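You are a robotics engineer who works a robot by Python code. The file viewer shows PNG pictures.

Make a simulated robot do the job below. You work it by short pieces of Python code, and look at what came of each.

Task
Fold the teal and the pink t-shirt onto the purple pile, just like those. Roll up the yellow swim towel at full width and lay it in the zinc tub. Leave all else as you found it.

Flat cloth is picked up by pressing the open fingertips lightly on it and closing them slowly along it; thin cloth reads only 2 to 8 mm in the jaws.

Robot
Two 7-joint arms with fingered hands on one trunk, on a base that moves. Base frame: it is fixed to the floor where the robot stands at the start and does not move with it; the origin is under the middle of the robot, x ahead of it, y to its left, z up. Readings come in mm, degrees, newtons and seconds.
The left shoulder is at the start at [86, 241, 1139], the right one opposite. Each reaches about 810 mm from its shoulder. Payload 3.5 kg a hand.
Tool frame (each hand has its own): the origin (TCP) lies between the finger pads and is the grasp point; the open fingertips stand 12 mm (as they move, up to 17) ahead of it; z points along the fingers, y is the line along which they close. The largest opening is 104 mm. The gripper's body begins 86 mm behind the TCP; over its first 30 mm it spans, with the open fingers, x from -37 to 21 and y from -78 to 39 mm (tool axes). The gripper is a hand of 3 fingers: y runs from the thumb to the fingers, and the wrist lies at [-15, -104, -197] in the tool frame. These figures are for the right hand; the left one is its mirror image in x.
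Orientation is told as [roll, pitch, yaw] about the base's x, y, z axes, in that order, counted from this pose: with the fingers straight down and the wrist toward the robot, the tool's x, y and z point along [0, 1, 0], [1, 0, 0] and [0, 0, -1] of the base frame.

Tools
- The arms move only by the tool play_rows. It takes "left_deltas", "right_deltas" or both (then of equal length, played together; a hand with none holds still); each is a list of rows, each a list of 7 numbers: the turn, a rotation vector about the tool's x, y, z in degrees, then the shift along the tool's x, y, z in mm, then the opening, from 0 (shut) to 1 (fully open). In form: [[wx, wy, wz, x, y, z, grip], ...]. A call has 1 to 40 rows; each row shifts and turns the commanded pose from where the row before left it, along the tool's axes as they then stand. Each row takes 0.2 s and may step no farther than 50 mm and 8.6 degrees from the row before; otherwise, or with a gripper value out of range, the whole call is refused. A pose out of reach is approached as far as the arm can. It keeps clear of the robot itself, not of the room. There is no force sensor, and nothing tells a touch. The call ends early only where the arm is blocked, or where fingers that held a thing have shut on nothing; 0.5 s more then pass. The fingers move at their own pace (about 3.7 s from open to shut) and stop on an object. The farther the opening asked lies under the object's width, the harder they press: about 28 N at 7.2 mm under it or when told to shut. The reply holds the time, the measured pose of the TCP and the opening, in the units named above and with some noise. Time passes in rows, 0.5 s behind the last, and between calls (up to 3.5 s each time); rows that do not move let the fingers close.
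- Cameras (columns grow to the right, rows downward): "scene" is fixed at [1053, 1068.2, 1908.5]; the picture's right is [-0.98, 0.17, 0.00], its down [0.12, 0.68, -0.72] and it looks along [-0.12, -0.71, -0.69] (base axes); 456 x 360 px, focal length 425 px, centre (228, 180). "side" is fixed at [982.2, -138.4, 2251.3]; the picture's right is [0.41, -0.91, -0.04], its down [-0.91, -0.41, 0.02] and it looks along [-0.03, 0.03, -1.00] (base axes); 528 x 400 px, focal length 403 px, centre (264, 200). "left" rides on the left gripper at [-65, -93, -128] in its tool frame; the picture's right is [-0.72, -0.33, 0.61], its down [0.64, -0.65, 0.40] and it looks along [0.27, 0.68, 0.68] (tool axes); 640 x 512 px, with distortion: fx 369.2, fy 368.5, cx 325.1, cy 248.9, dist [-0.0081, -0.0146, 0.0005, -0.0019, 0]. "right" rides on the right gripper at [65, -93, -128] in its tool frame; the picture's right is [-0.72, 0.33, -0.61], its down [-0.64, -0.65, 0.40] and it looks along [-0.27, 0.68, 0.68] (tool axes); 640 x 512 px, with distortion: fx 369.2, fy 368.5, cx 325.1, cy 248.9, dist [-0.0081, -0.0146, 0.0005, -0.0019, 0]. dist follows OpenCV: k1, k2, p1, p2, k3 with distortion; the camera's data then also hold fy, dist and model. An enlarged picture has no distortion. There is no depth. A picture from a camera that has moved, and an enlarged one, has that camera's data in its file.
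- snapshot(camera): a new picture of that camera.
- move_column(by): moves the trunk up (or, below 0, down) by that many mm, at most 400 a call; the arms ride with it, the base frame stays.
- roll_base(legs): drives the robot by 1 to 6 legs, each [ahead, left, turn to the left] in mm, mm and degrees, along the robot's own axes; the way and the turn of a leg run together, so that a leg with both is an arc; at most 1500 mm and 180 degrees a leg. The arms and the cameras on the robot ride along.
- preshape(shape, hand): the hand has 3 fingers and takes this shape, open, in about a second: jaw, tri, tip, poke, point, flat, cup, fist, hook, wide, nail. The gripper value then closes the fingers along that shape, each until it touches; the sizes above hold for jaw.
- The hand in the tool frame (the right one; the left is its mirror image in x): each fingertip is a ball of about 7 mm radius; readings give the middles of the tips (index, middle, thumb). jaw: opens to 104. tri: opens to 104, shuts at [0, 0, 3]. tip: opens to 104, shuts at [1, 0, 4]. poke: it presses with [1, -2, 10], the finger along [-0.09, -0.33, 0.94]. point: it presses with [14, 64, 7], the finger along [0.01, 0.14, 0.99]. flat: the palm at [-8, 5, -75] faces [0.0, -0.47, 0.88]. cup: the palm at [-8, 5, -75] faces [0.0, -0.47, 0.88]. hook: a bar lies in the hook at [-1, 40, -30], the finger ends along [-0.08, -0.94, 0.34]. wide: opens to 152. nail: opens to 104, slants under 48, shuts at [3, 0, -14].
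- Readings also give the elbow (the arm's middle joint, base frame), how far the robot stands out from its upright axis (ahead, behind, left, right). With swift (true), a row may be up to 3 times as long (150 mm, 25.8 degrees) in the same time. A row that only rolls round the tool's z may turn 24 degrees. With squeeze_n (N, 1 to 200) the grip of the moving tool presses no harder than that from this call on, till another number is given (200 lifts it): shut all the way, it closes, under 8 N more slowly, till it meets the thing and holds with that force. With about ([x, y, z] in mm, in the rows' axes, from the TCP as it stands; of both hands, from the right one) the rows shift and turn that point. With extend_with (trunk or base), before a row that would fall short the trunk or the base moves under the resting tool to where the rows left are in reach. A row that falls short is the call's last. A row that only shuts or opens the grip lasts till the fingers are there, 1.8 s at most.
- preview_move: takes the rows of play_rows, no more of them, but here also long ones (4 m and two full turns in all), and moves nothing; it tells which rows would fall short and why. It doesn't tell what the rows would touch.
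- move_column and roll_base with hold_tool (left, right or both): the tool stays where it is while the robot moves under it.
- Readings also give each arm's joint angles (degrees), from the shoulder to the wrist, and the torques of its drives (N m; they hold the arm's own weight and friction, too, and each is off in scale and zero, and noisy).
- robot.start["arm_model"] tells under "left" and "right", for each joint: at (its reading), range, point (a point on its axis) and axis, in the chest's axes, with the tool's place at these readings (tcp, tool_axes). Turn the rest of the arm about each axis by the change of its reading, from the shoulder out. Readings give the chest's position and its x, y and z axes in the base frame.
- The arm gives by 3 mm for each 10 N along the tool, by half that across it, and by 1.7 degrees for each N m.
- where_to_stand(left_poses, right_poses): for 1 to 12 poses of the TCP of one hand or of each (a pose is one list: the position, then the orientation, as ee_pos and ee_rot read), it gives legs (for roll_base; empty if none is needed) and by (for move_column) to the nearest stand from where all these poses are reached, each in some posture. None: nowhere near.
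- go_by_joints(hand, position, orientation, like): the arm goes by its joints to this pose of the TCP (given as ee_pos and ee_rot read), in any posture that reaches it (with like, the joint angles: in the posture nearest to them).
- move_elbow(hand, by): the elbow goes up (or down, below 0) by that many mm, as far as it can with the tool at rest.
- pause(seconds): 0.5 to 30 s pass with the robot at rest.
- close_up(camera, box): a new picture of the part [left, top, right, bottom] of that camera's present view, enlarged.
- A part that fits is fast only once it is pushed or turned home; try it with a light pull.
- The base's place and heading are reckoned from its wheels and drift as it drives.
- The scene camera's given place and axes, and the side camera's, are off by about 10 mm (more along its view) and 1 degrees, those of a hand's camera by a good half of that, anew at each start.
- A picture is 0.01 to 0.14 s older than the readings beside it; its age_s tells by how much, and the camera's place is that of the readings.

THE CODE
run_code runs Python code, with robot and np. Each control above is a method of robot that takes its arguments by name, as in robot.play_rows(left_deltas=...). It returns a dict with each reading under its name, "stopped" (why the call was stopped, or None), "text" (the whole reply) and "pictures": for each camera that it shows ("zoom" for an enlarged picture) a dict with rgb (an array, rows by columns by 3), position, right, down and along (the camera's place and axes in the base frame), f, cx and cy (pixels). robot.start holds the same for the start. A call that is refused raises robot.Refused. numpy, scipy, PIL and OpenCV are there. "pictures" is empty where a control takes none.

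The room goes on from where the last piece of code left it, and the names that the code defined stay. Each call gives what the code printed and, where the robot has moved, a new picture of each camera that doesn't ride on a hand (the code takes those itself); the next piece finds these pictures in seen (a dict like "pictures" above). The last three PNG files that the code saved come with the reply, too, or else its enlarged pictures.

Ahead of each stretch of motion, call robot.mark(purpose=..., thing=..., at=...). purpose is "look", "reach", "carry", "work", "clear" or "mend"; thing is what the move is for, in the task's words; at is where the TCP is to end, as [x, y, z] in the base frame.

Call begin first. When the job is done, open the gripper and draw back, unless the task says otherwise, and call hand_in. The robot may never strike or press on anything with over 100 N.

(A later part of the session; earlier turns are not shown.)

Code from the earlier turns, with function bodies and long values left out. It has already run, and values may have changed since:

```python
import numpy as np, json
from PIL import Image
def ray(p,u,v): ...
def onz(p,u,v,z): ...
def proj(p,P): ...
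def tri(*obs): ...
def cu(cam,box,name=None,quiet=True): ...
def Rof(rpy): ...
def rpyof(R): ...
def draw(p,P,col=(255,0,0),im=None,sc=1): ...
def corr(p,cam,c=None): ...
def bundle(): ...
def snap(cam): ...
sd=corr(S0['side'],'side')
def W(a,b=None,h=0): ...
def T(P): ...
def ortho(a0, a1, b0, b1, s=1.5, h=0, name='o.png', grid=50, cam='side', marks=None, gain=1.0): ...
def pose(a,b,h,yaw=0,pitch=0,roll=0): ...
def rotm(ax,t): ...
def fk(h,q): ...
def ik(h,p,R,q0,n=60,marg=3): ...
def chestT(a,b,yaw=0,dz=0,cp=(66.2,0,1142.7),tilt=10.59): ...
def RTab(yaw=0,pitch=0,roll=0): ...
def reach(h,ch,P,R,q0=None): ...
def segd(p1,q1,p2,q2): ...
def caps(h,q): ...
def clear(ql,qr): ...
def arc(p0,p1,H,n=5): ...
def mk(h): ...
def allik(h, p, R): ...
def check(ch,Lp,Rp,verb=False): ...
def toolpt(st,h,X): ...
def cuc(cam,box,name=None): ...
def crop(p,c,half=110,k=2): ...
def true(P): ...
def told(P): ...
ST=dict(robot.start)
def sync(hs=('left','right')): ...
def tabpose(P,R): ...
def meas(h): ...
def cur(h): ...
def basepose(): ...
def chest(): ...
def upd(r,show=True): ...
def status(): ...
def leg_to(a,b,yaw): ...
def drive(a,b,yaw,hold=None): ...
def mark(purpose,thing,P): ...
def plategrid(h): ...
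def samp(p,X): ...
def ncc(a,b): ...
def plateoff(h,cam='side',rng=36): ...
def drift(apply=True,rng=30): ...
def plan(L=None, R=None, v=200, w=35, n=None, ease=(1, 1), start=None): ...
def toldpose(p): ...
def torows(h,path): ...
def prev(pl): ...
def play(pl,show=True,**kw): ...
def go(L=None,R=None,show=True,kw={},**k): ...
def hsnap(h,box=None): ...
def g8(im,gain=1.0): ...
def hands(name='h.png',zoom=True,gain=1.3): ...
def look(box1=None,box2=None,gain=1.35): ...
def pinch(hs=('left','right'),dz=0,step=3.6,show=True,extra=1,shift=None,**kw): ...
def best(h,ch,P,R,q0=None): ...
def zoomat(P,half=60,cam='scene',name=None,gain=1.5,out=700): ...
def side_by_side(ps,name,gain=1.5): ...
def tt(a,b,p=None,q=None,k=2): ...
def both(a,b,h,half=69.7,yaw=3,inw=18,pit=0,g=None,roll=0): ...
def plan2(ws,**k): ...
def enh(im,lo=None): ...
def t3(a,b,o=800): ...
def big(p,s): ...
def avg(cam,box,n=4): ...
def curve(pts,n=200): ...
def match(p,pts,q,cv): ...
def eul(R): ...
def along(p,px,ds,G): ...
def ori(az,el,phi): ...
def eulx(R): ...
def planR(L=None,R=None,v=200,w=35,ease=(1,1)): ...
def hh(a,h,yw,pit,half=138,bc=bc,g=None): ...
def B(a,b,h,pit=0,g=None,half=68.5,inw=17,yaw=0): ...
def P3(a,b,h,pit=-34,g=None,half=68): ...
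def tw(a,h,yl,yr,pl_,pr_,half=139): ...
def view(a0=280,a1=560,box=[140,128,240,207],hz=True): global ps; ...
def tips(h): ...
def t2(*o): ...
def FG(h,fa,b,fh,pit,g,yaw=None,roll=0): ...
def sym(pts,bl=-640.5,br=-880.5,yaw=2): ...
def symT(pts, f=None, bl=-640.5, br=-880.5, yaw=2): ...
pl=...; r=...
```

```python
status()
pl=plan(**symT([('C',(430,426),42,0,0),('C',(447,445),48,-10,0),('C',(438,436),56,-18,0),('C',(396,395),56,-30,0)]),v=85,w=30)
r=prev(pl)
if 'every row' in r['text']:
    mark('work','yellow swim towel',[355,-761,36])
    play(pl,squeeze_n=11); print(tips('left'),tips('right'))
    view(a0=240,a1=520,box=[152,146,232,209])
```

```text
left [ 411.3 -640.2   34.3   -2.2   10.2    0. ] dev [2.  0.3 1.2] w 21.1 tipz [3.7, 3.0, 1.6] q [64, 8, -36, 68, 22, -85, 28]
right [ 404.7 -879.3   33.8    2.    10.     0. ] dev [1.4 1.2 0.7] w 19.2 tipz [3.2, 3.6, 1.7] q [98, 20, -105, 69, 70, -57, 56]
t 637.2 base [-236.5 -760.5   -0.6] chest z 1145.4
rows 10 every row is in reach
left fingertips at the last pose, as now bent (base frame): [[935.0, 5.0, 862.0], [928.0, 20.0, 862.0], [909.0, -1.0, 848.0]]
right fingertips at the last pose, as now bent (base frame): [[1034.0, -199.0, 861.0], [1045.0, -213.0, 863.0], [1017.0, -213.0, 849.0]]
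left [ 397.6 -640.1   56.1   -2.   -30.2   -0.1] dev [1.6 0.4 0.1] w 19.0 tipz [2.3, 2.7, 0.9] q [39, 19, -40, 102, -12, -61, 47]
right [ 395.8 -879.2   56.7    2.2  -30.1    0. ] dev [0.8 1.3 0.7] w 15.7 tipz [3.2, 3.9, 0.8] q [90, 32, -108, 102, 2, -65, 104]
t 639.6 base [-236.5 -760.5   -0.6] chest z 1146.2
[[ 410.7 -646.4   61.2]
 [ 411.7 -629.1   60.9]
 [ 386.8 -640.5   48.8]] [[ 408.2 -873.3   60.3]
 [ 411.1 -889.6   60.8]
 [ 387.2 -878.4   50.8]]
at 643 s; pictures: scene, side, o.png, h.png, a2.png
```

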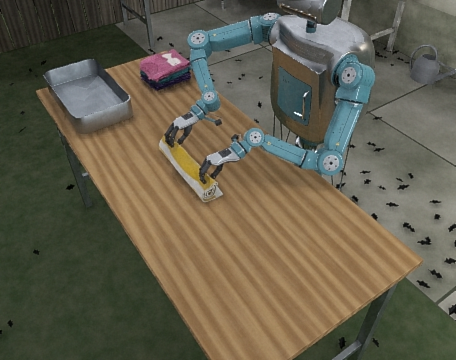

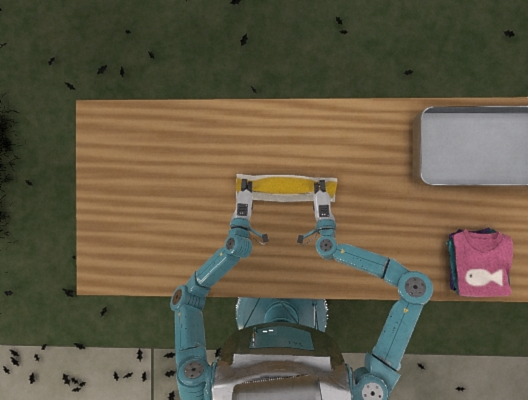

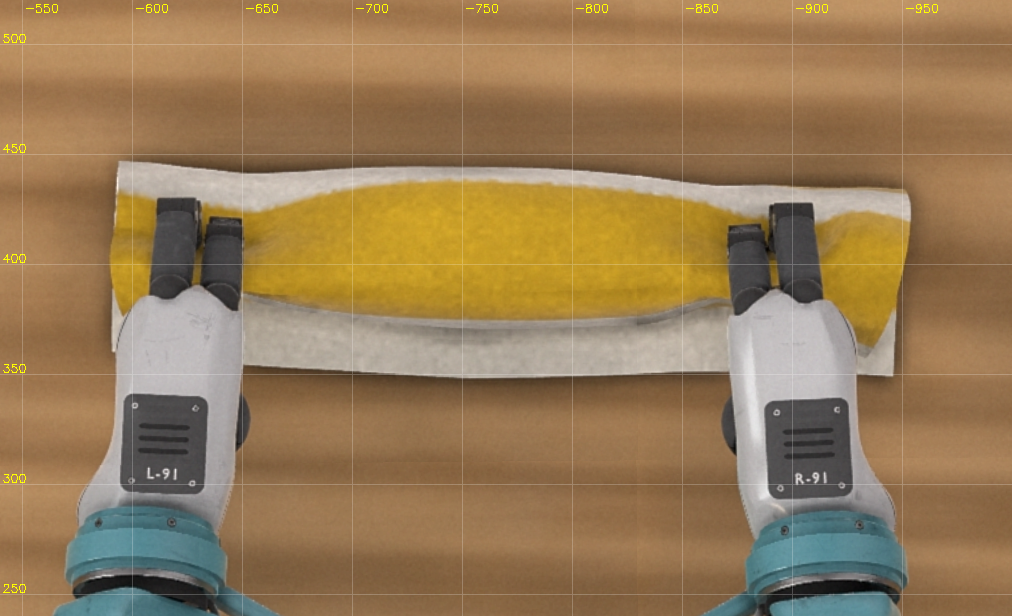

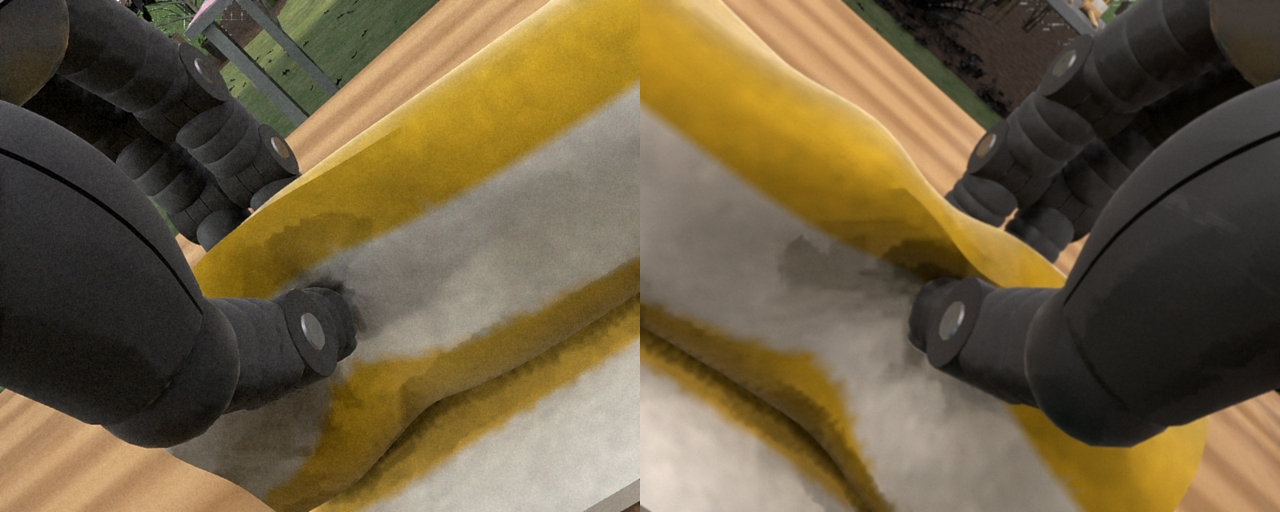

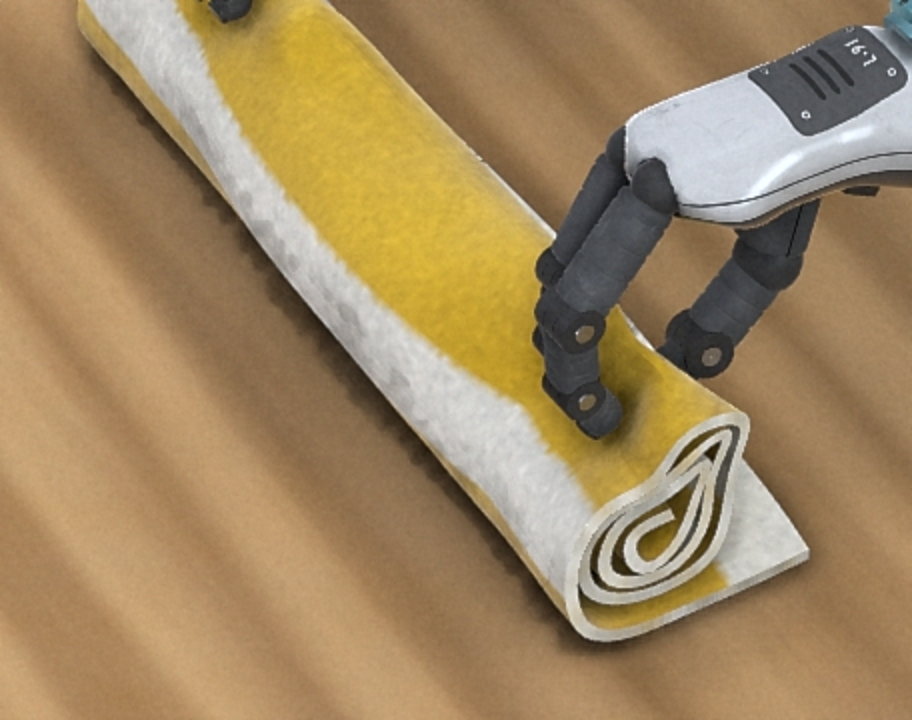

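```python
pl=plan(**symT([('C',(373,372),48,-38,0),('C',(348,347),36,-44,0),('F',(360,359),45,-31,0.30),('F',(362,361),51,-17,0.48),('F',388,78,2,0.56),('T',352,70,12,0.60)]),v=75,w=32)
r=prev(pl)
if 'every row' in r['text']:
    play(pl,squeeze_n=11); print(tips('left'),tips('right'))
    view(a0=240,a1=520,box=[156,146,236,209])
```

```text
rows 21 every row is in reach
left fingertips at the last pose, as now bent (base frame): [[928.0, 1.0, 859.0], [921.0, 16.0, 859.0], [902.0, -5.0, 867.0]]
right fingertips at the last pose, as now bent (base frame): [[1029.0, -202.0, 860.0], [1039.0, -216.0, 858.0], [1012.0, -217.0, 867.0]]
left [ 391.2 -640.    63.7   -2.2   11.8    0. ] dev [ 1.6  0.5 -0.6] w 63.6 tipz [4.1, 4.0, 2.9] q [66, 12, -41, 75, 28, -92, 33]
right [ 391.1 -879.    64.3    2.3   12.     0.2] dev [1.5 1.5 0. ] w 60.6 tipz [4.2, 4.4, 2.3] q [99, 22, -100, 73, 72, -63, 55]
t 648.1 base [-236.5 -760.5   -0.6] chest z 1145.8
[[ 427.1 -648.    52. ]
 [ 428.5 -630.1   51.9]
 [ 352.2 -639.    68.9]] [[ 427.4 -870.6   52.3]
 [ 427.8 -888.8   52. ]
 [ 353.7 -880.2   69.9]]
at 648 s; pictures: scene, side, o.png, h.png, a2.png
```

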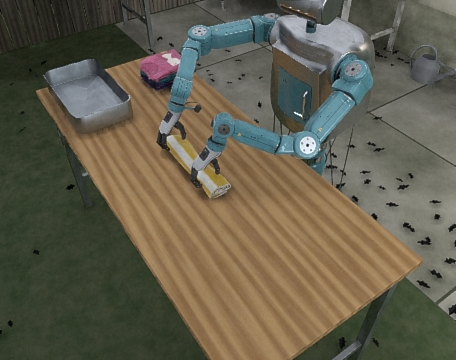

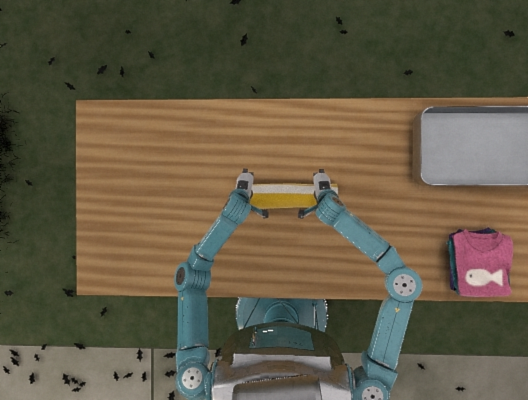

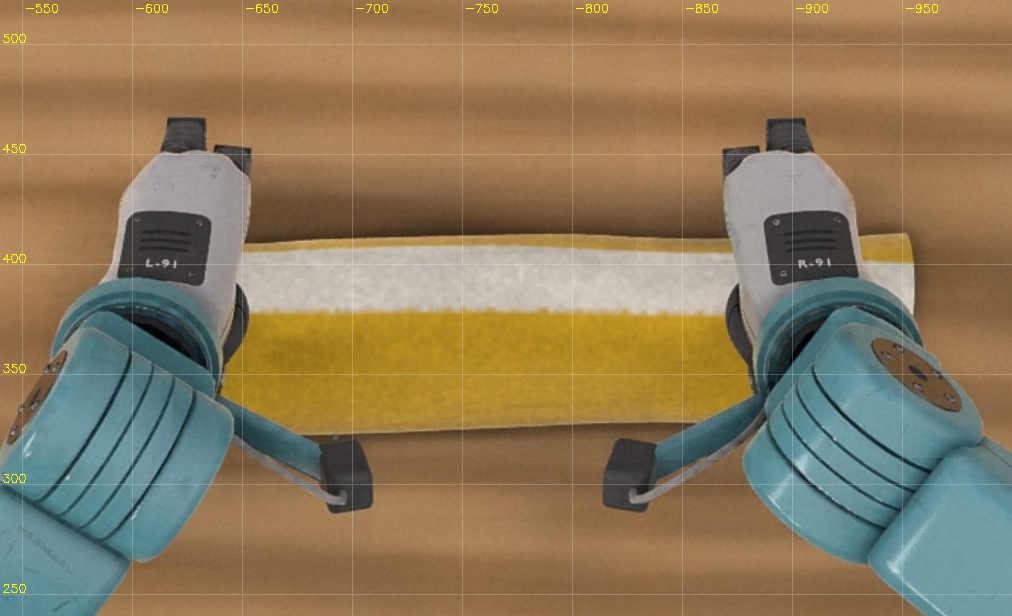

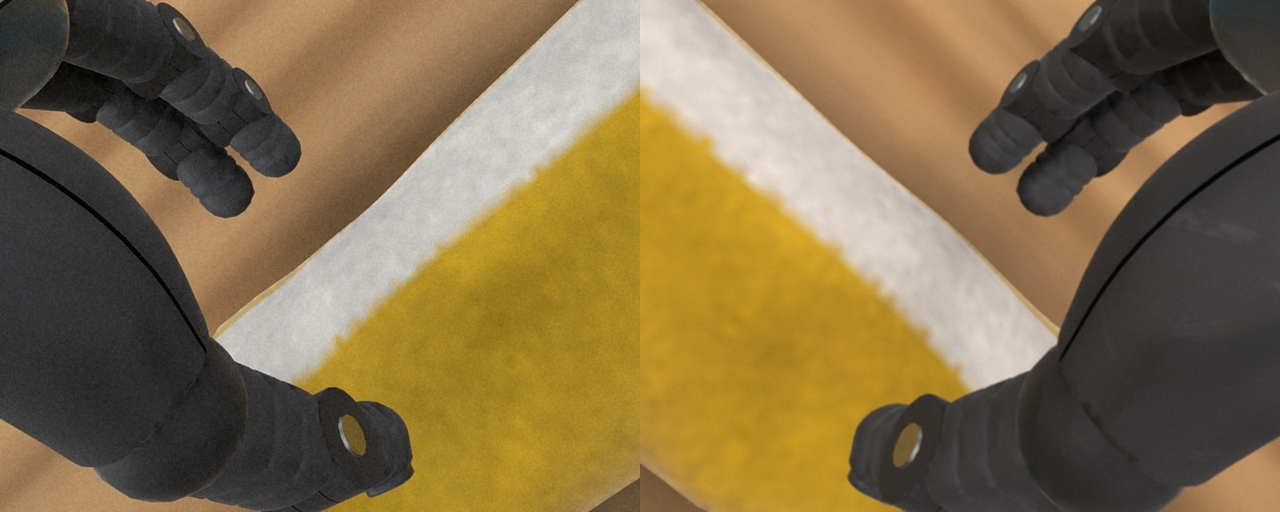

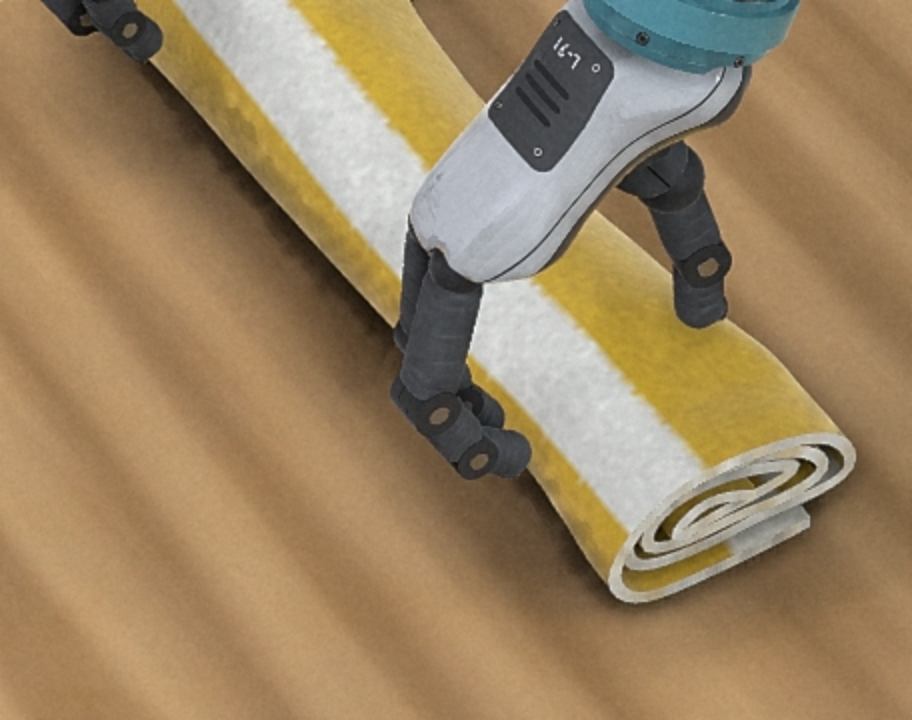

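```python
raw=ortho(0,716,-1720,-1150,s=1.3,h=93,name='o.png',gain=1.2)
p=cuc('scene',[30,40,200,174]); Image.fromarray(g8(p['rgb'],1.3)).resize((912,720),Image.BICUBIC).save('a2.png'); pC=p
pS=cuc('side',[400,95,528,192]); Image.fromarray(g8(pS['rgb'],1.2)).resize((1056,800),Image.BICUBIC).save('a1.png')
```

```text
at 648 s; pictures: o.png, a2.png, a1.png
```

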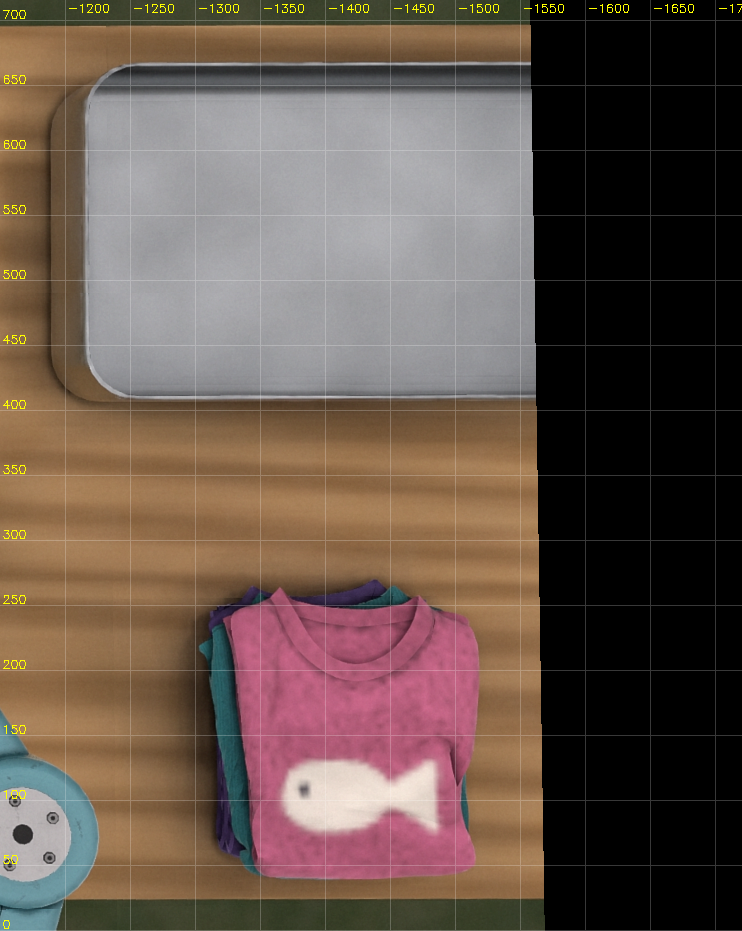

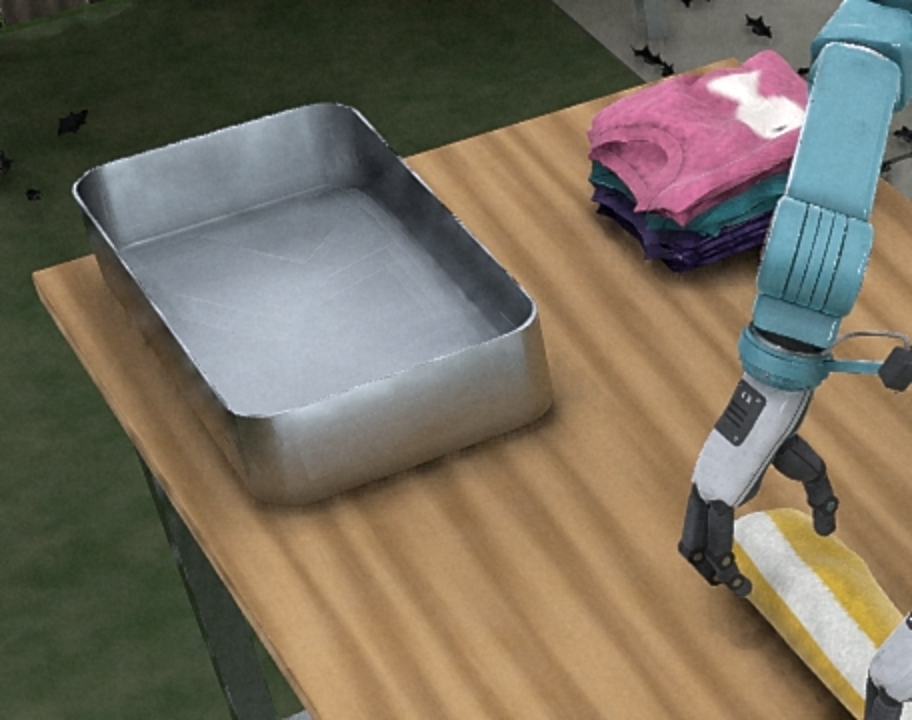

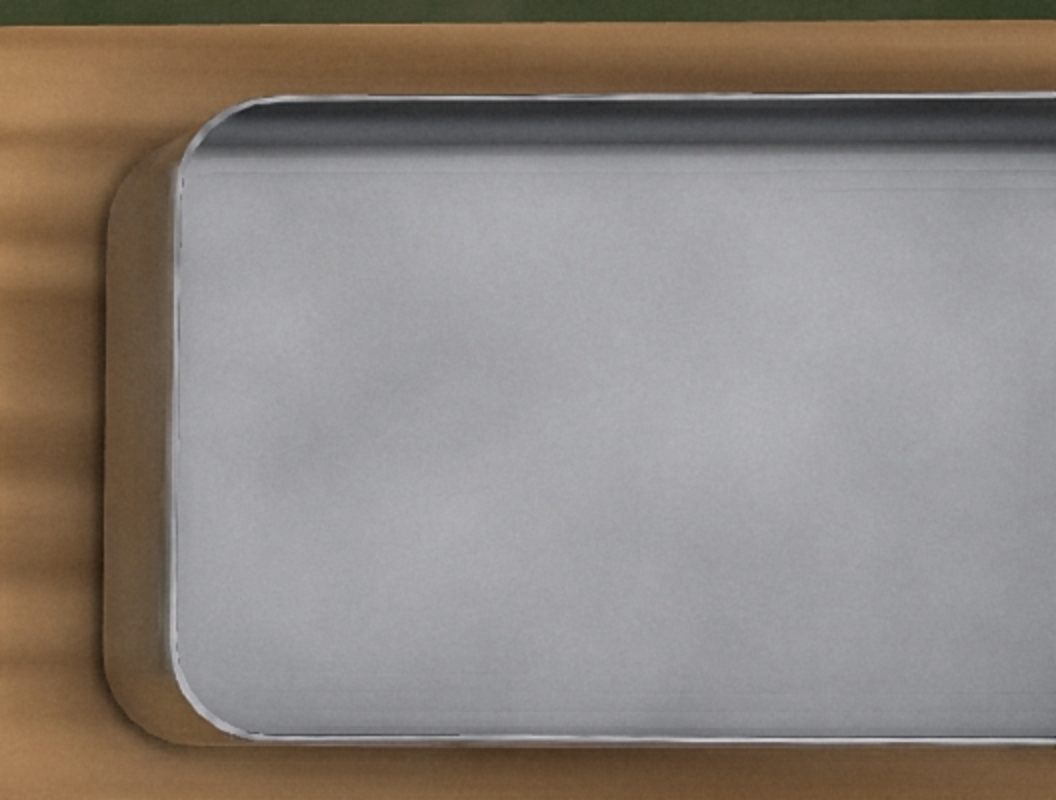

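```python
kw=dict(bl=-658,br=-888)
pl=plan(**symT([('T',(350,353),58,15,0.61),('T',(348,352),37.3,18.5,0.61)],**kw),v=60,w=30)
r=prev(pl)
if 'every row' in r['text']:
    mark('reach','yellow swim towel',[385,-773,28])
    play(pl,squeeze_n=12); print(tips('left'),tips('right'))
    w_=symT([('T',(348,352),37,22,0.47),('T',(349,353),36.8,20,0.36),('T',(350,354),36.8,14,0.27)],**kw)
    for k in 'LR': w_[k].append(w_[k][-1][:6]+[0.0])
    pl=plan(**w_,v=40,w=20,n=15)
    r=prev(pl)
    if 'every row' in r['text']:
        play(pl,squeeze_n=12); print(tips('left'),tips('right'))
    view(a0=240,a1=520,box=[156,146,236,209])
```

```text
rows 6 every row is in reach
left fingertips at the last pose, as now bent (base frame): [[952.0, -8.0, 812.0], [944.0, 8.0, 812.0], [883.0, -33.0, 838.0]]
right fingertips at the last pose, as now bent (base frame): [[1052.0, -198.0, 813.0], [1060.0, -213.0, 813.0], [992.0, -238.0, 837.0]]
left [ 386.7 -657.8   27.7   -2.1   18.4   -0. ] dev [1.5 0.2 0.5] w 61.5 tipz [4.2, 4.0, 2.0] q [67, 7, -42, 63, 29, -90, 31]
right [ 390.  -886.4   27.6    2.3   18.4    0. ] dev [0.8 1.6 0.4] w 62.9 tipz [4.2, 4.0, 3.3] q [95, 19, -99, 62, 77, -64, 46]
t 649.7 base [-236.5 -760.5   -0.6] chest z 1145.9
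[[ 422.2 -665.6   11.4]
 [ 422.3 -647.8   11.8]
 [ 347.8 -656.2   38.6]] [[ 424.7 -878.1   11.5]
 [ 426.5 -895.8   11.4]
 [ 351.1 -888.    37.1]]
rows 15 every row is in reach
left fingertips at the last pose, as now bent (base frame): [[940.0, -14.0, 822.0], [932.0, 1.0, 822.0], [868.0, -40.0, 843.0]]
right fingertips at the last pose, as now bent (base frame): [[1039.0, -204.0, 822.0], [1048.0, -219.0, 822.0], [976.0, -246.0, 842.0]]
left [ 370.9 -657.6   34.4   -2.1   14.1   -0.1] dev [1.1 0.4 0.3] w 22.0 tipz [3.7, 3.8, 1.5] q [63, 10, -42, 76, 27, -92, 35]
right [ 375.3 -886.6   34.7    1.8   13.9   -0.2] dev [1.5 1.4 0.6] w 26.0 tipz [3.0, 2.3, 2.2] q [97, 24, -102, 76, 70, -62, 57]
t 653.5 base [-236.5 -760.5   -0.6] chest z 1145.5
[[ 387.2 -664.5   26.4]
 [ 389.2 -647.5   26. ]
 [ 354.7 -658.3   36.9]] [[ 391.8 -881.6   27.5]
 [ 393.3 -896.4   28. ]
 [ 357.3 -884.9   36.9]]
at 654 s; pictures: scene, side, o.png, h.png, a2.png
```

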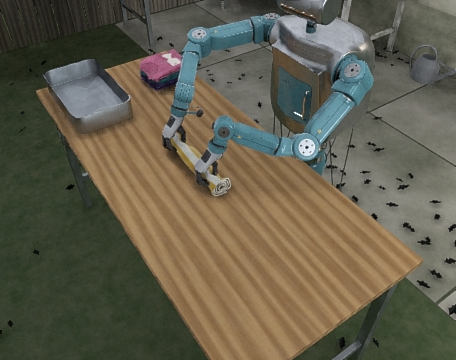

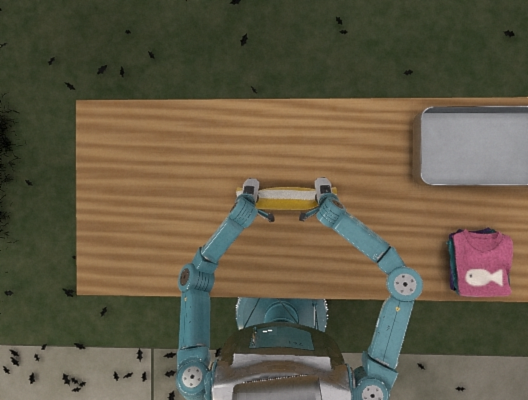

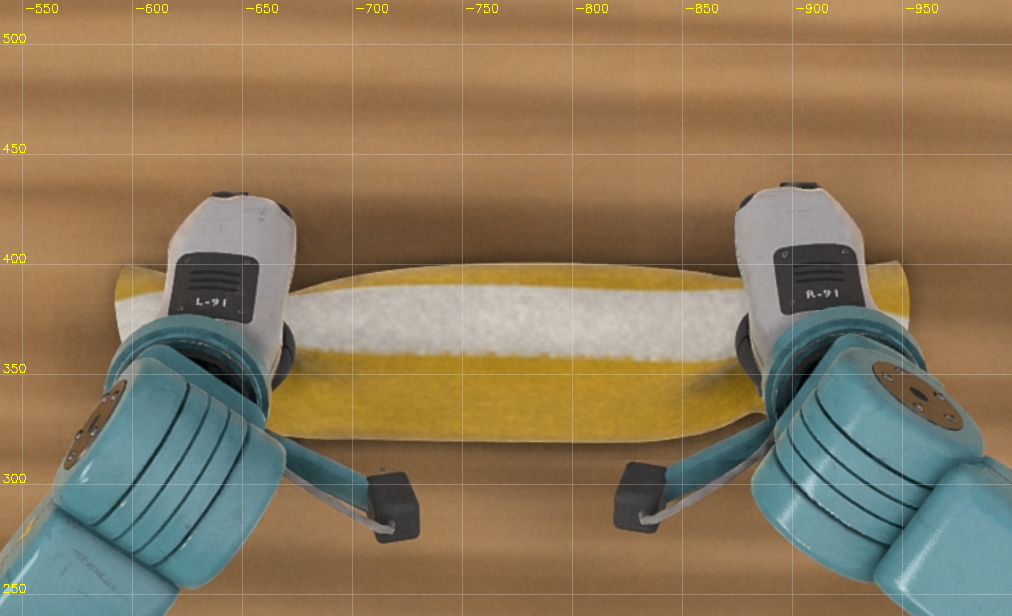

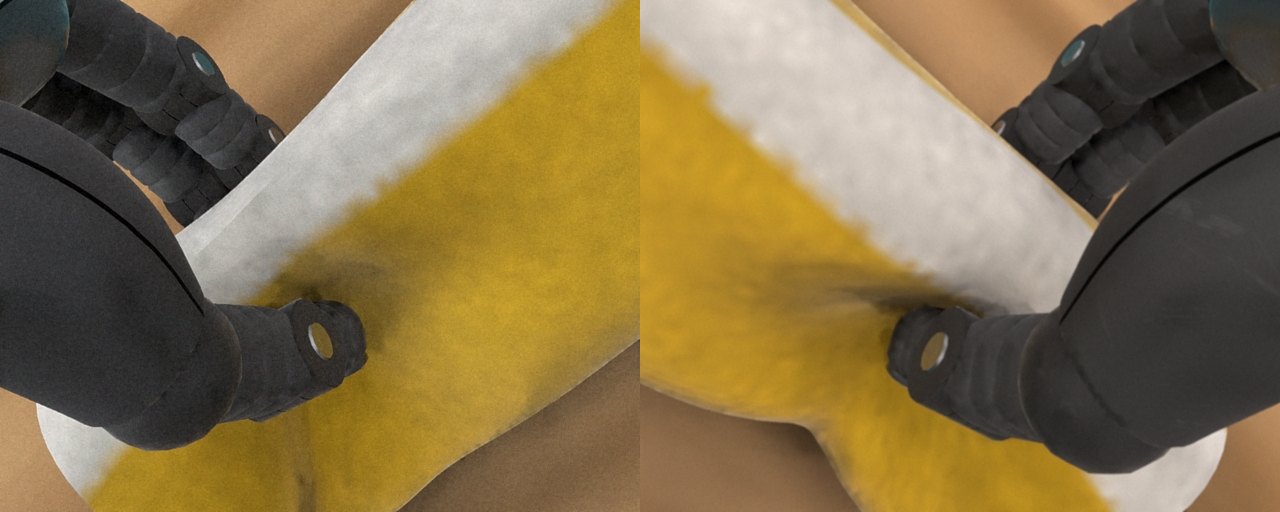

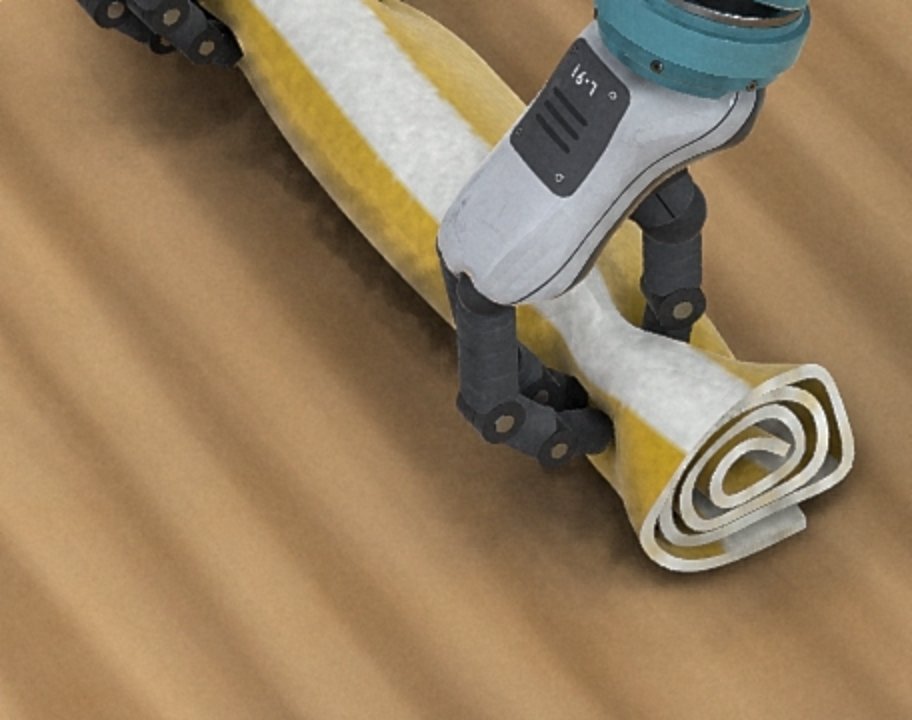

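```python
kw=dict(bl=-658,br=-888)
pl=plan(**symT([('C',(374,378),62,8,0),('C',(410,412),140,-2,0),('C',485,195,-12,0)],**kw),v=110,w=25)
r=prev(pl)
if 'every row' in r['text']:
    mark('carry','yellow swim towel',[515,-1442,50])
    play(pl,squeeze_n=12); print(tips('left'),tips('right'))
    ps=hands('h.png',zoom=False)
    p=cuc('scene',[130,95,244,185]); Image.fromarray(g8(p['rgb'],1.3)).resize((912,720),Image.BICUBIC).save('a2.png')
    raw=ortho(350,600,-1000,-540,s=2.2,h=180,name='o.png',gain=1.25)
    print(ST['left_elbow'],ST['right_elbow'])
```

```text
rows 12 every row is in reach
left fingertips at the last pose, as now bent (base frame): [[1026.0, 30.0, 996.0], [1019.0, 46.0, 996.0], [993.0, 21.0, 991.0]]
right fingertips at the last pose, as now bent (base frame): [[1123.0, -164.0, 997.0], [1132.0, -177.0, 998.0], [1094.0, -183.0, 991.0]]
left [ 486.8 -657.2  194.4   -2.2  -11.9    0.2] dev [ 1.8  0.8 -0.6] w 21.0 tipz [3.3, 3.5, 2.7] q [78, 9, -41, 69, 20, -78, 32]
right [ 486.3 -885.9  195.4    2.   -12.1    0. ] dev [1.3 2.1 0.4] w 24.4 tipz [3.1, 4.5, 2.9] q [108, 22, -98, 70, 58, -56, 58]
t 656.4 base [-236.5 -760.5   -0.6] chest z 1146.5
[[ 505.  -665.2  194.9]
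 [ 505.2 -645.7  194.6]
 [ 473.  -657.9  188.7]] [[ 505.  -879.6  196.3]
 [ 506.5 -896.5  195. ]
 [ 470.7 -884.2  189.1]]
[620.0, 17.0, 1048.0] [885.0, -517.0, 1176.0]
at 657 s; pictures: scene, side, h.png, a2.png, o.png
```

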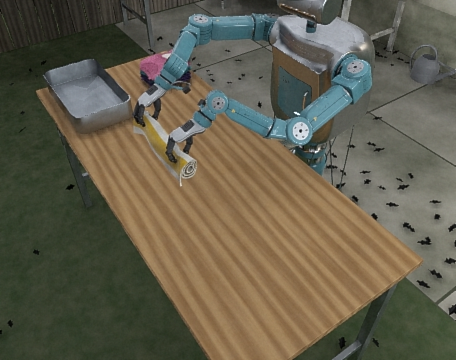

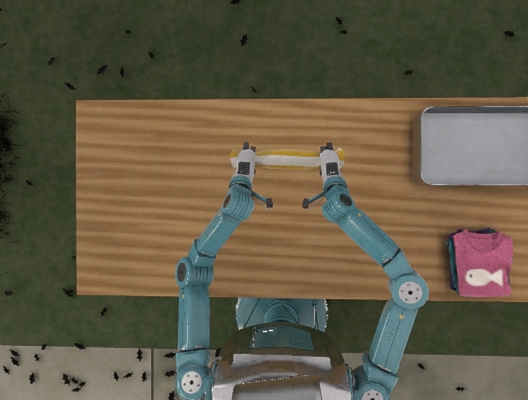

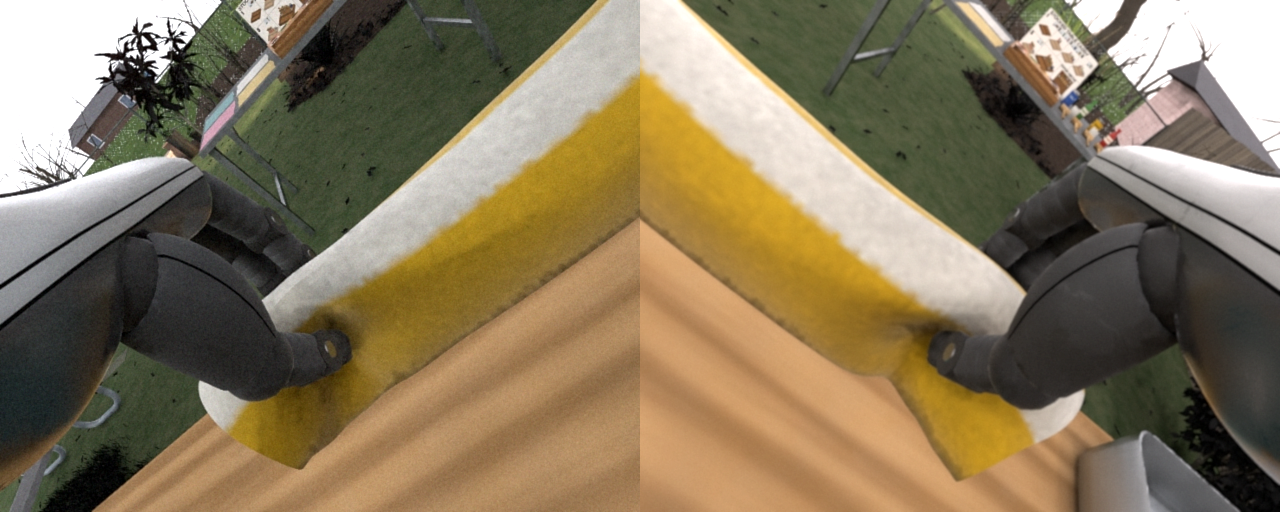

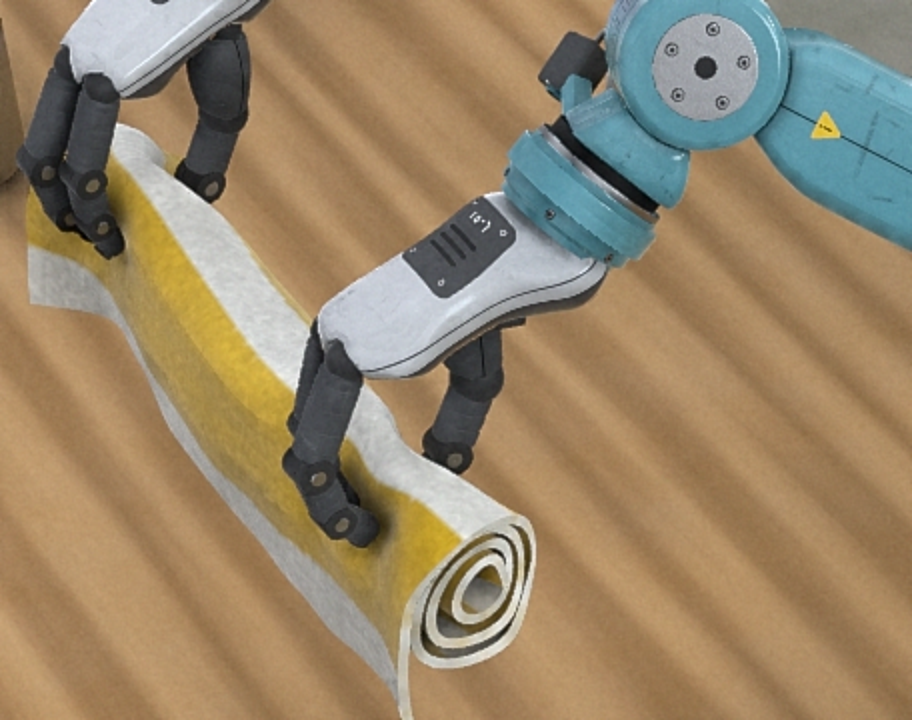

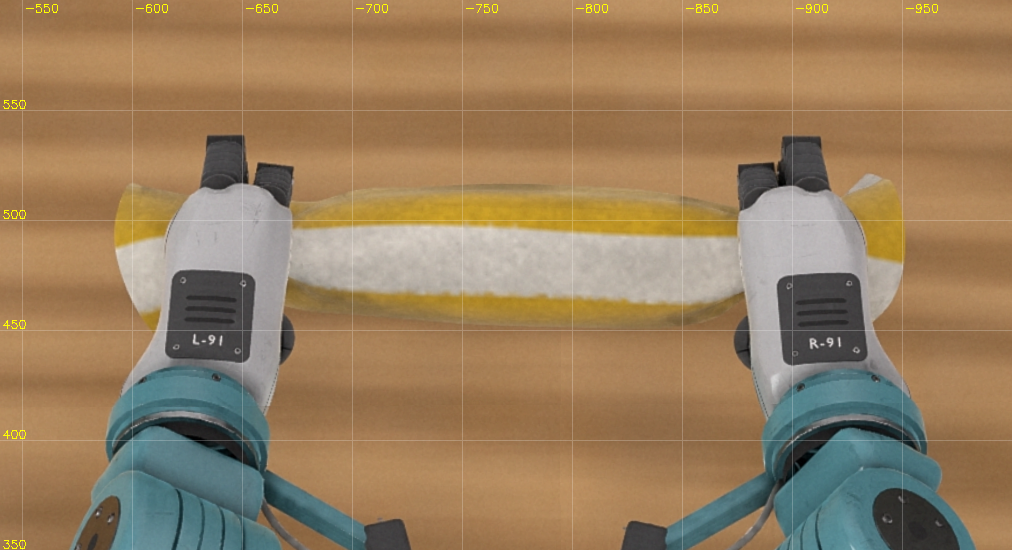

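```python
print({k:v for k,v in ST.items() if 'stand' in k or 'out' in k or 'robot' in k})
p=cuc('scene',[300,200,456,323]); Image.fromarray(g8(p['rgb'],1.6)).resize((912,720),Image.BICUBIC).save('a1.png'); pA=p
p=cuc('scene',[20,60,134,240]); pB=p; Image.fromarray(g8(p['rgb'],1.8)).resize((912,720),Image.BICUBIC).save('a2.png')
print(pB['rgb'].shape)
```

```text
{'robot x, y, heading': [407.4, -389.6, 26.2], 'stands out': [780.0, 240.0, 340.0, 400.0], "left joints allow a turn about the tool's z of": [70.0, -60.0], "right joints allow a turn about the tool's z of": [60.0, -60.0], 'left hand out of reach, approached as far as the arm can': 'row 4 (row 4: the arm is stretched; short by 5.0 mm and 1.0 degrees)'}
(360, 456, 3)
at 657 s; pictures: a1.png, a2.png
```

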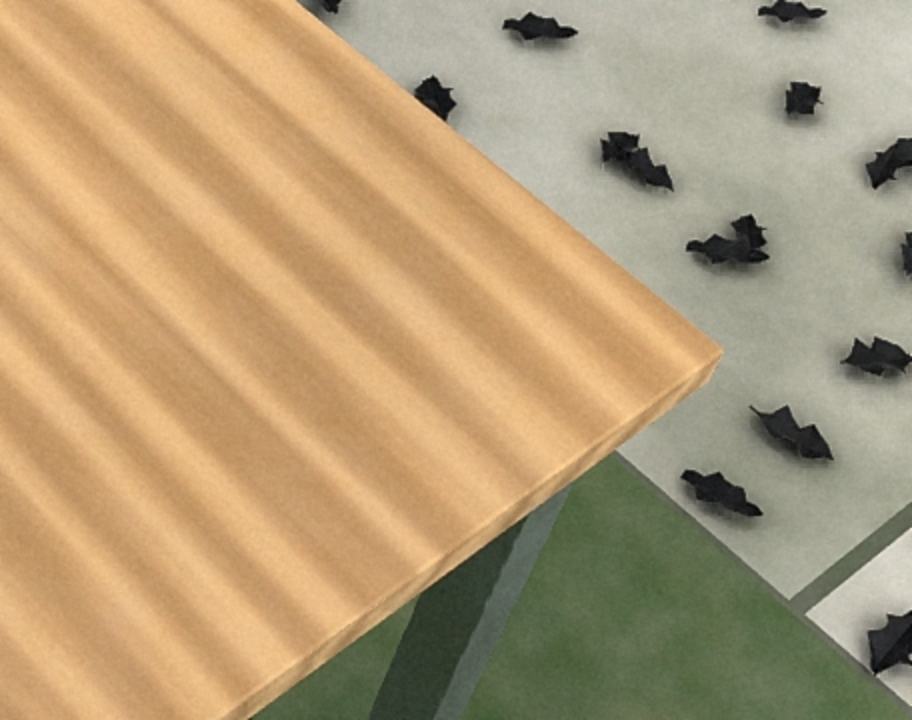

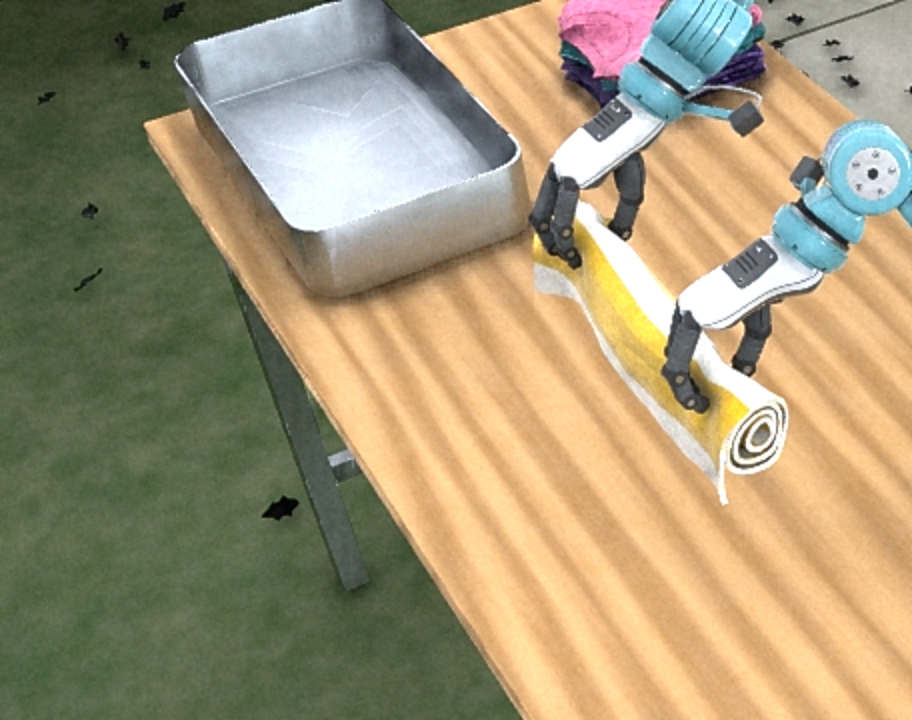

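```python
for uv in [(346,590),(369,583)]:
    print(T(onz(pB,uv[0]/2,uv[1]/2,0)).round())
pS=cuc('side',[200,280,360,400]); Image.fromarray(g8(pS['rgb'],1.6)).resize((1056,800),Image.BICUBIC).save('a1.png')
tail=tri((pB,724/2,503/2),(cuc('side',[0,0,528,400]),*proj(sd,W(np.array([516.,-598,120]))[None])[0])); print(T(tail[0]),tail[1])
```

```text
[  687. -1632.  -801.]
[  653. -1626.  -801.]
[ 516.6 -599.9  129.5] [1.7, 1.7]
at 657 s; pictures: a1.png
```

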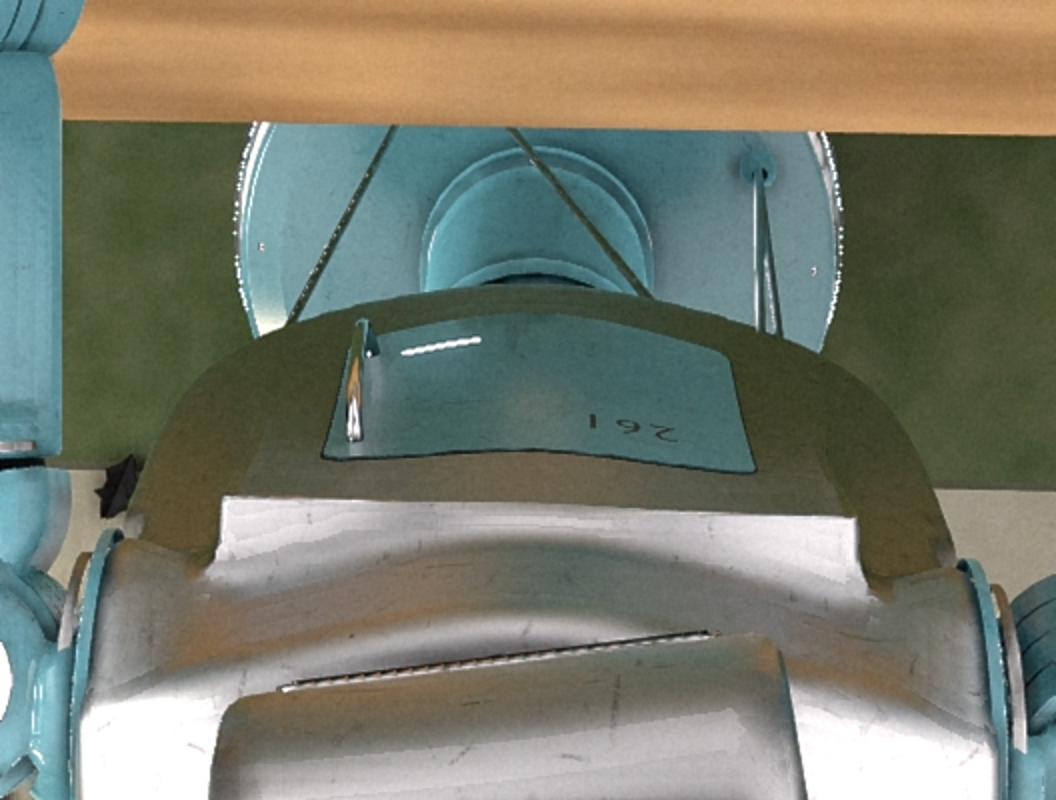

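```python
mark('carry','yellow swim towel',[515,-1442,50])
r=drive(-236.5,-1430.5,-0.6)
print(r['stopped'])
drift(apply=False,rng=30)
ps=hands('h.png',zoom=False)
pC=cuc('scene',[20,20,160,130]); Image.fromarray(g8(pC['rgb'],1.3)).resize((912,720),Image.BICUBIC).save('a2.png')
raw=ortho(330,700,-1600,-1180,s=2.2,h=190,name='o.png',gain=1.25)
```

```text
left [  492.4 -1313.8   194.3    -1.2   -11.9     0.1] dev [0. 0. 0.] w 21.0 tipz [3.3, 3.5, 2.7] q [78, 9, -41, 69, 20, -78, 33]
right [  495.9 -1543.2   195.4     3.    -12.1    -0. ] dev [0. 0. 0.] w 24.4 tipz [3.1, 4.5, 2.4] q [108, 22, -98, 70, 58, -56, 59]
t 660.7 base [ -232.2 -1429.4     0.8] chest z 1146.5
None
left offset (a,b) [-2.2  6.7] ncc 0.79
right offset (a,b) [-42.3 -16.1] ncc 0.00
at 662 s; pictures: scene, side, h.png, a2.png, o.png
```

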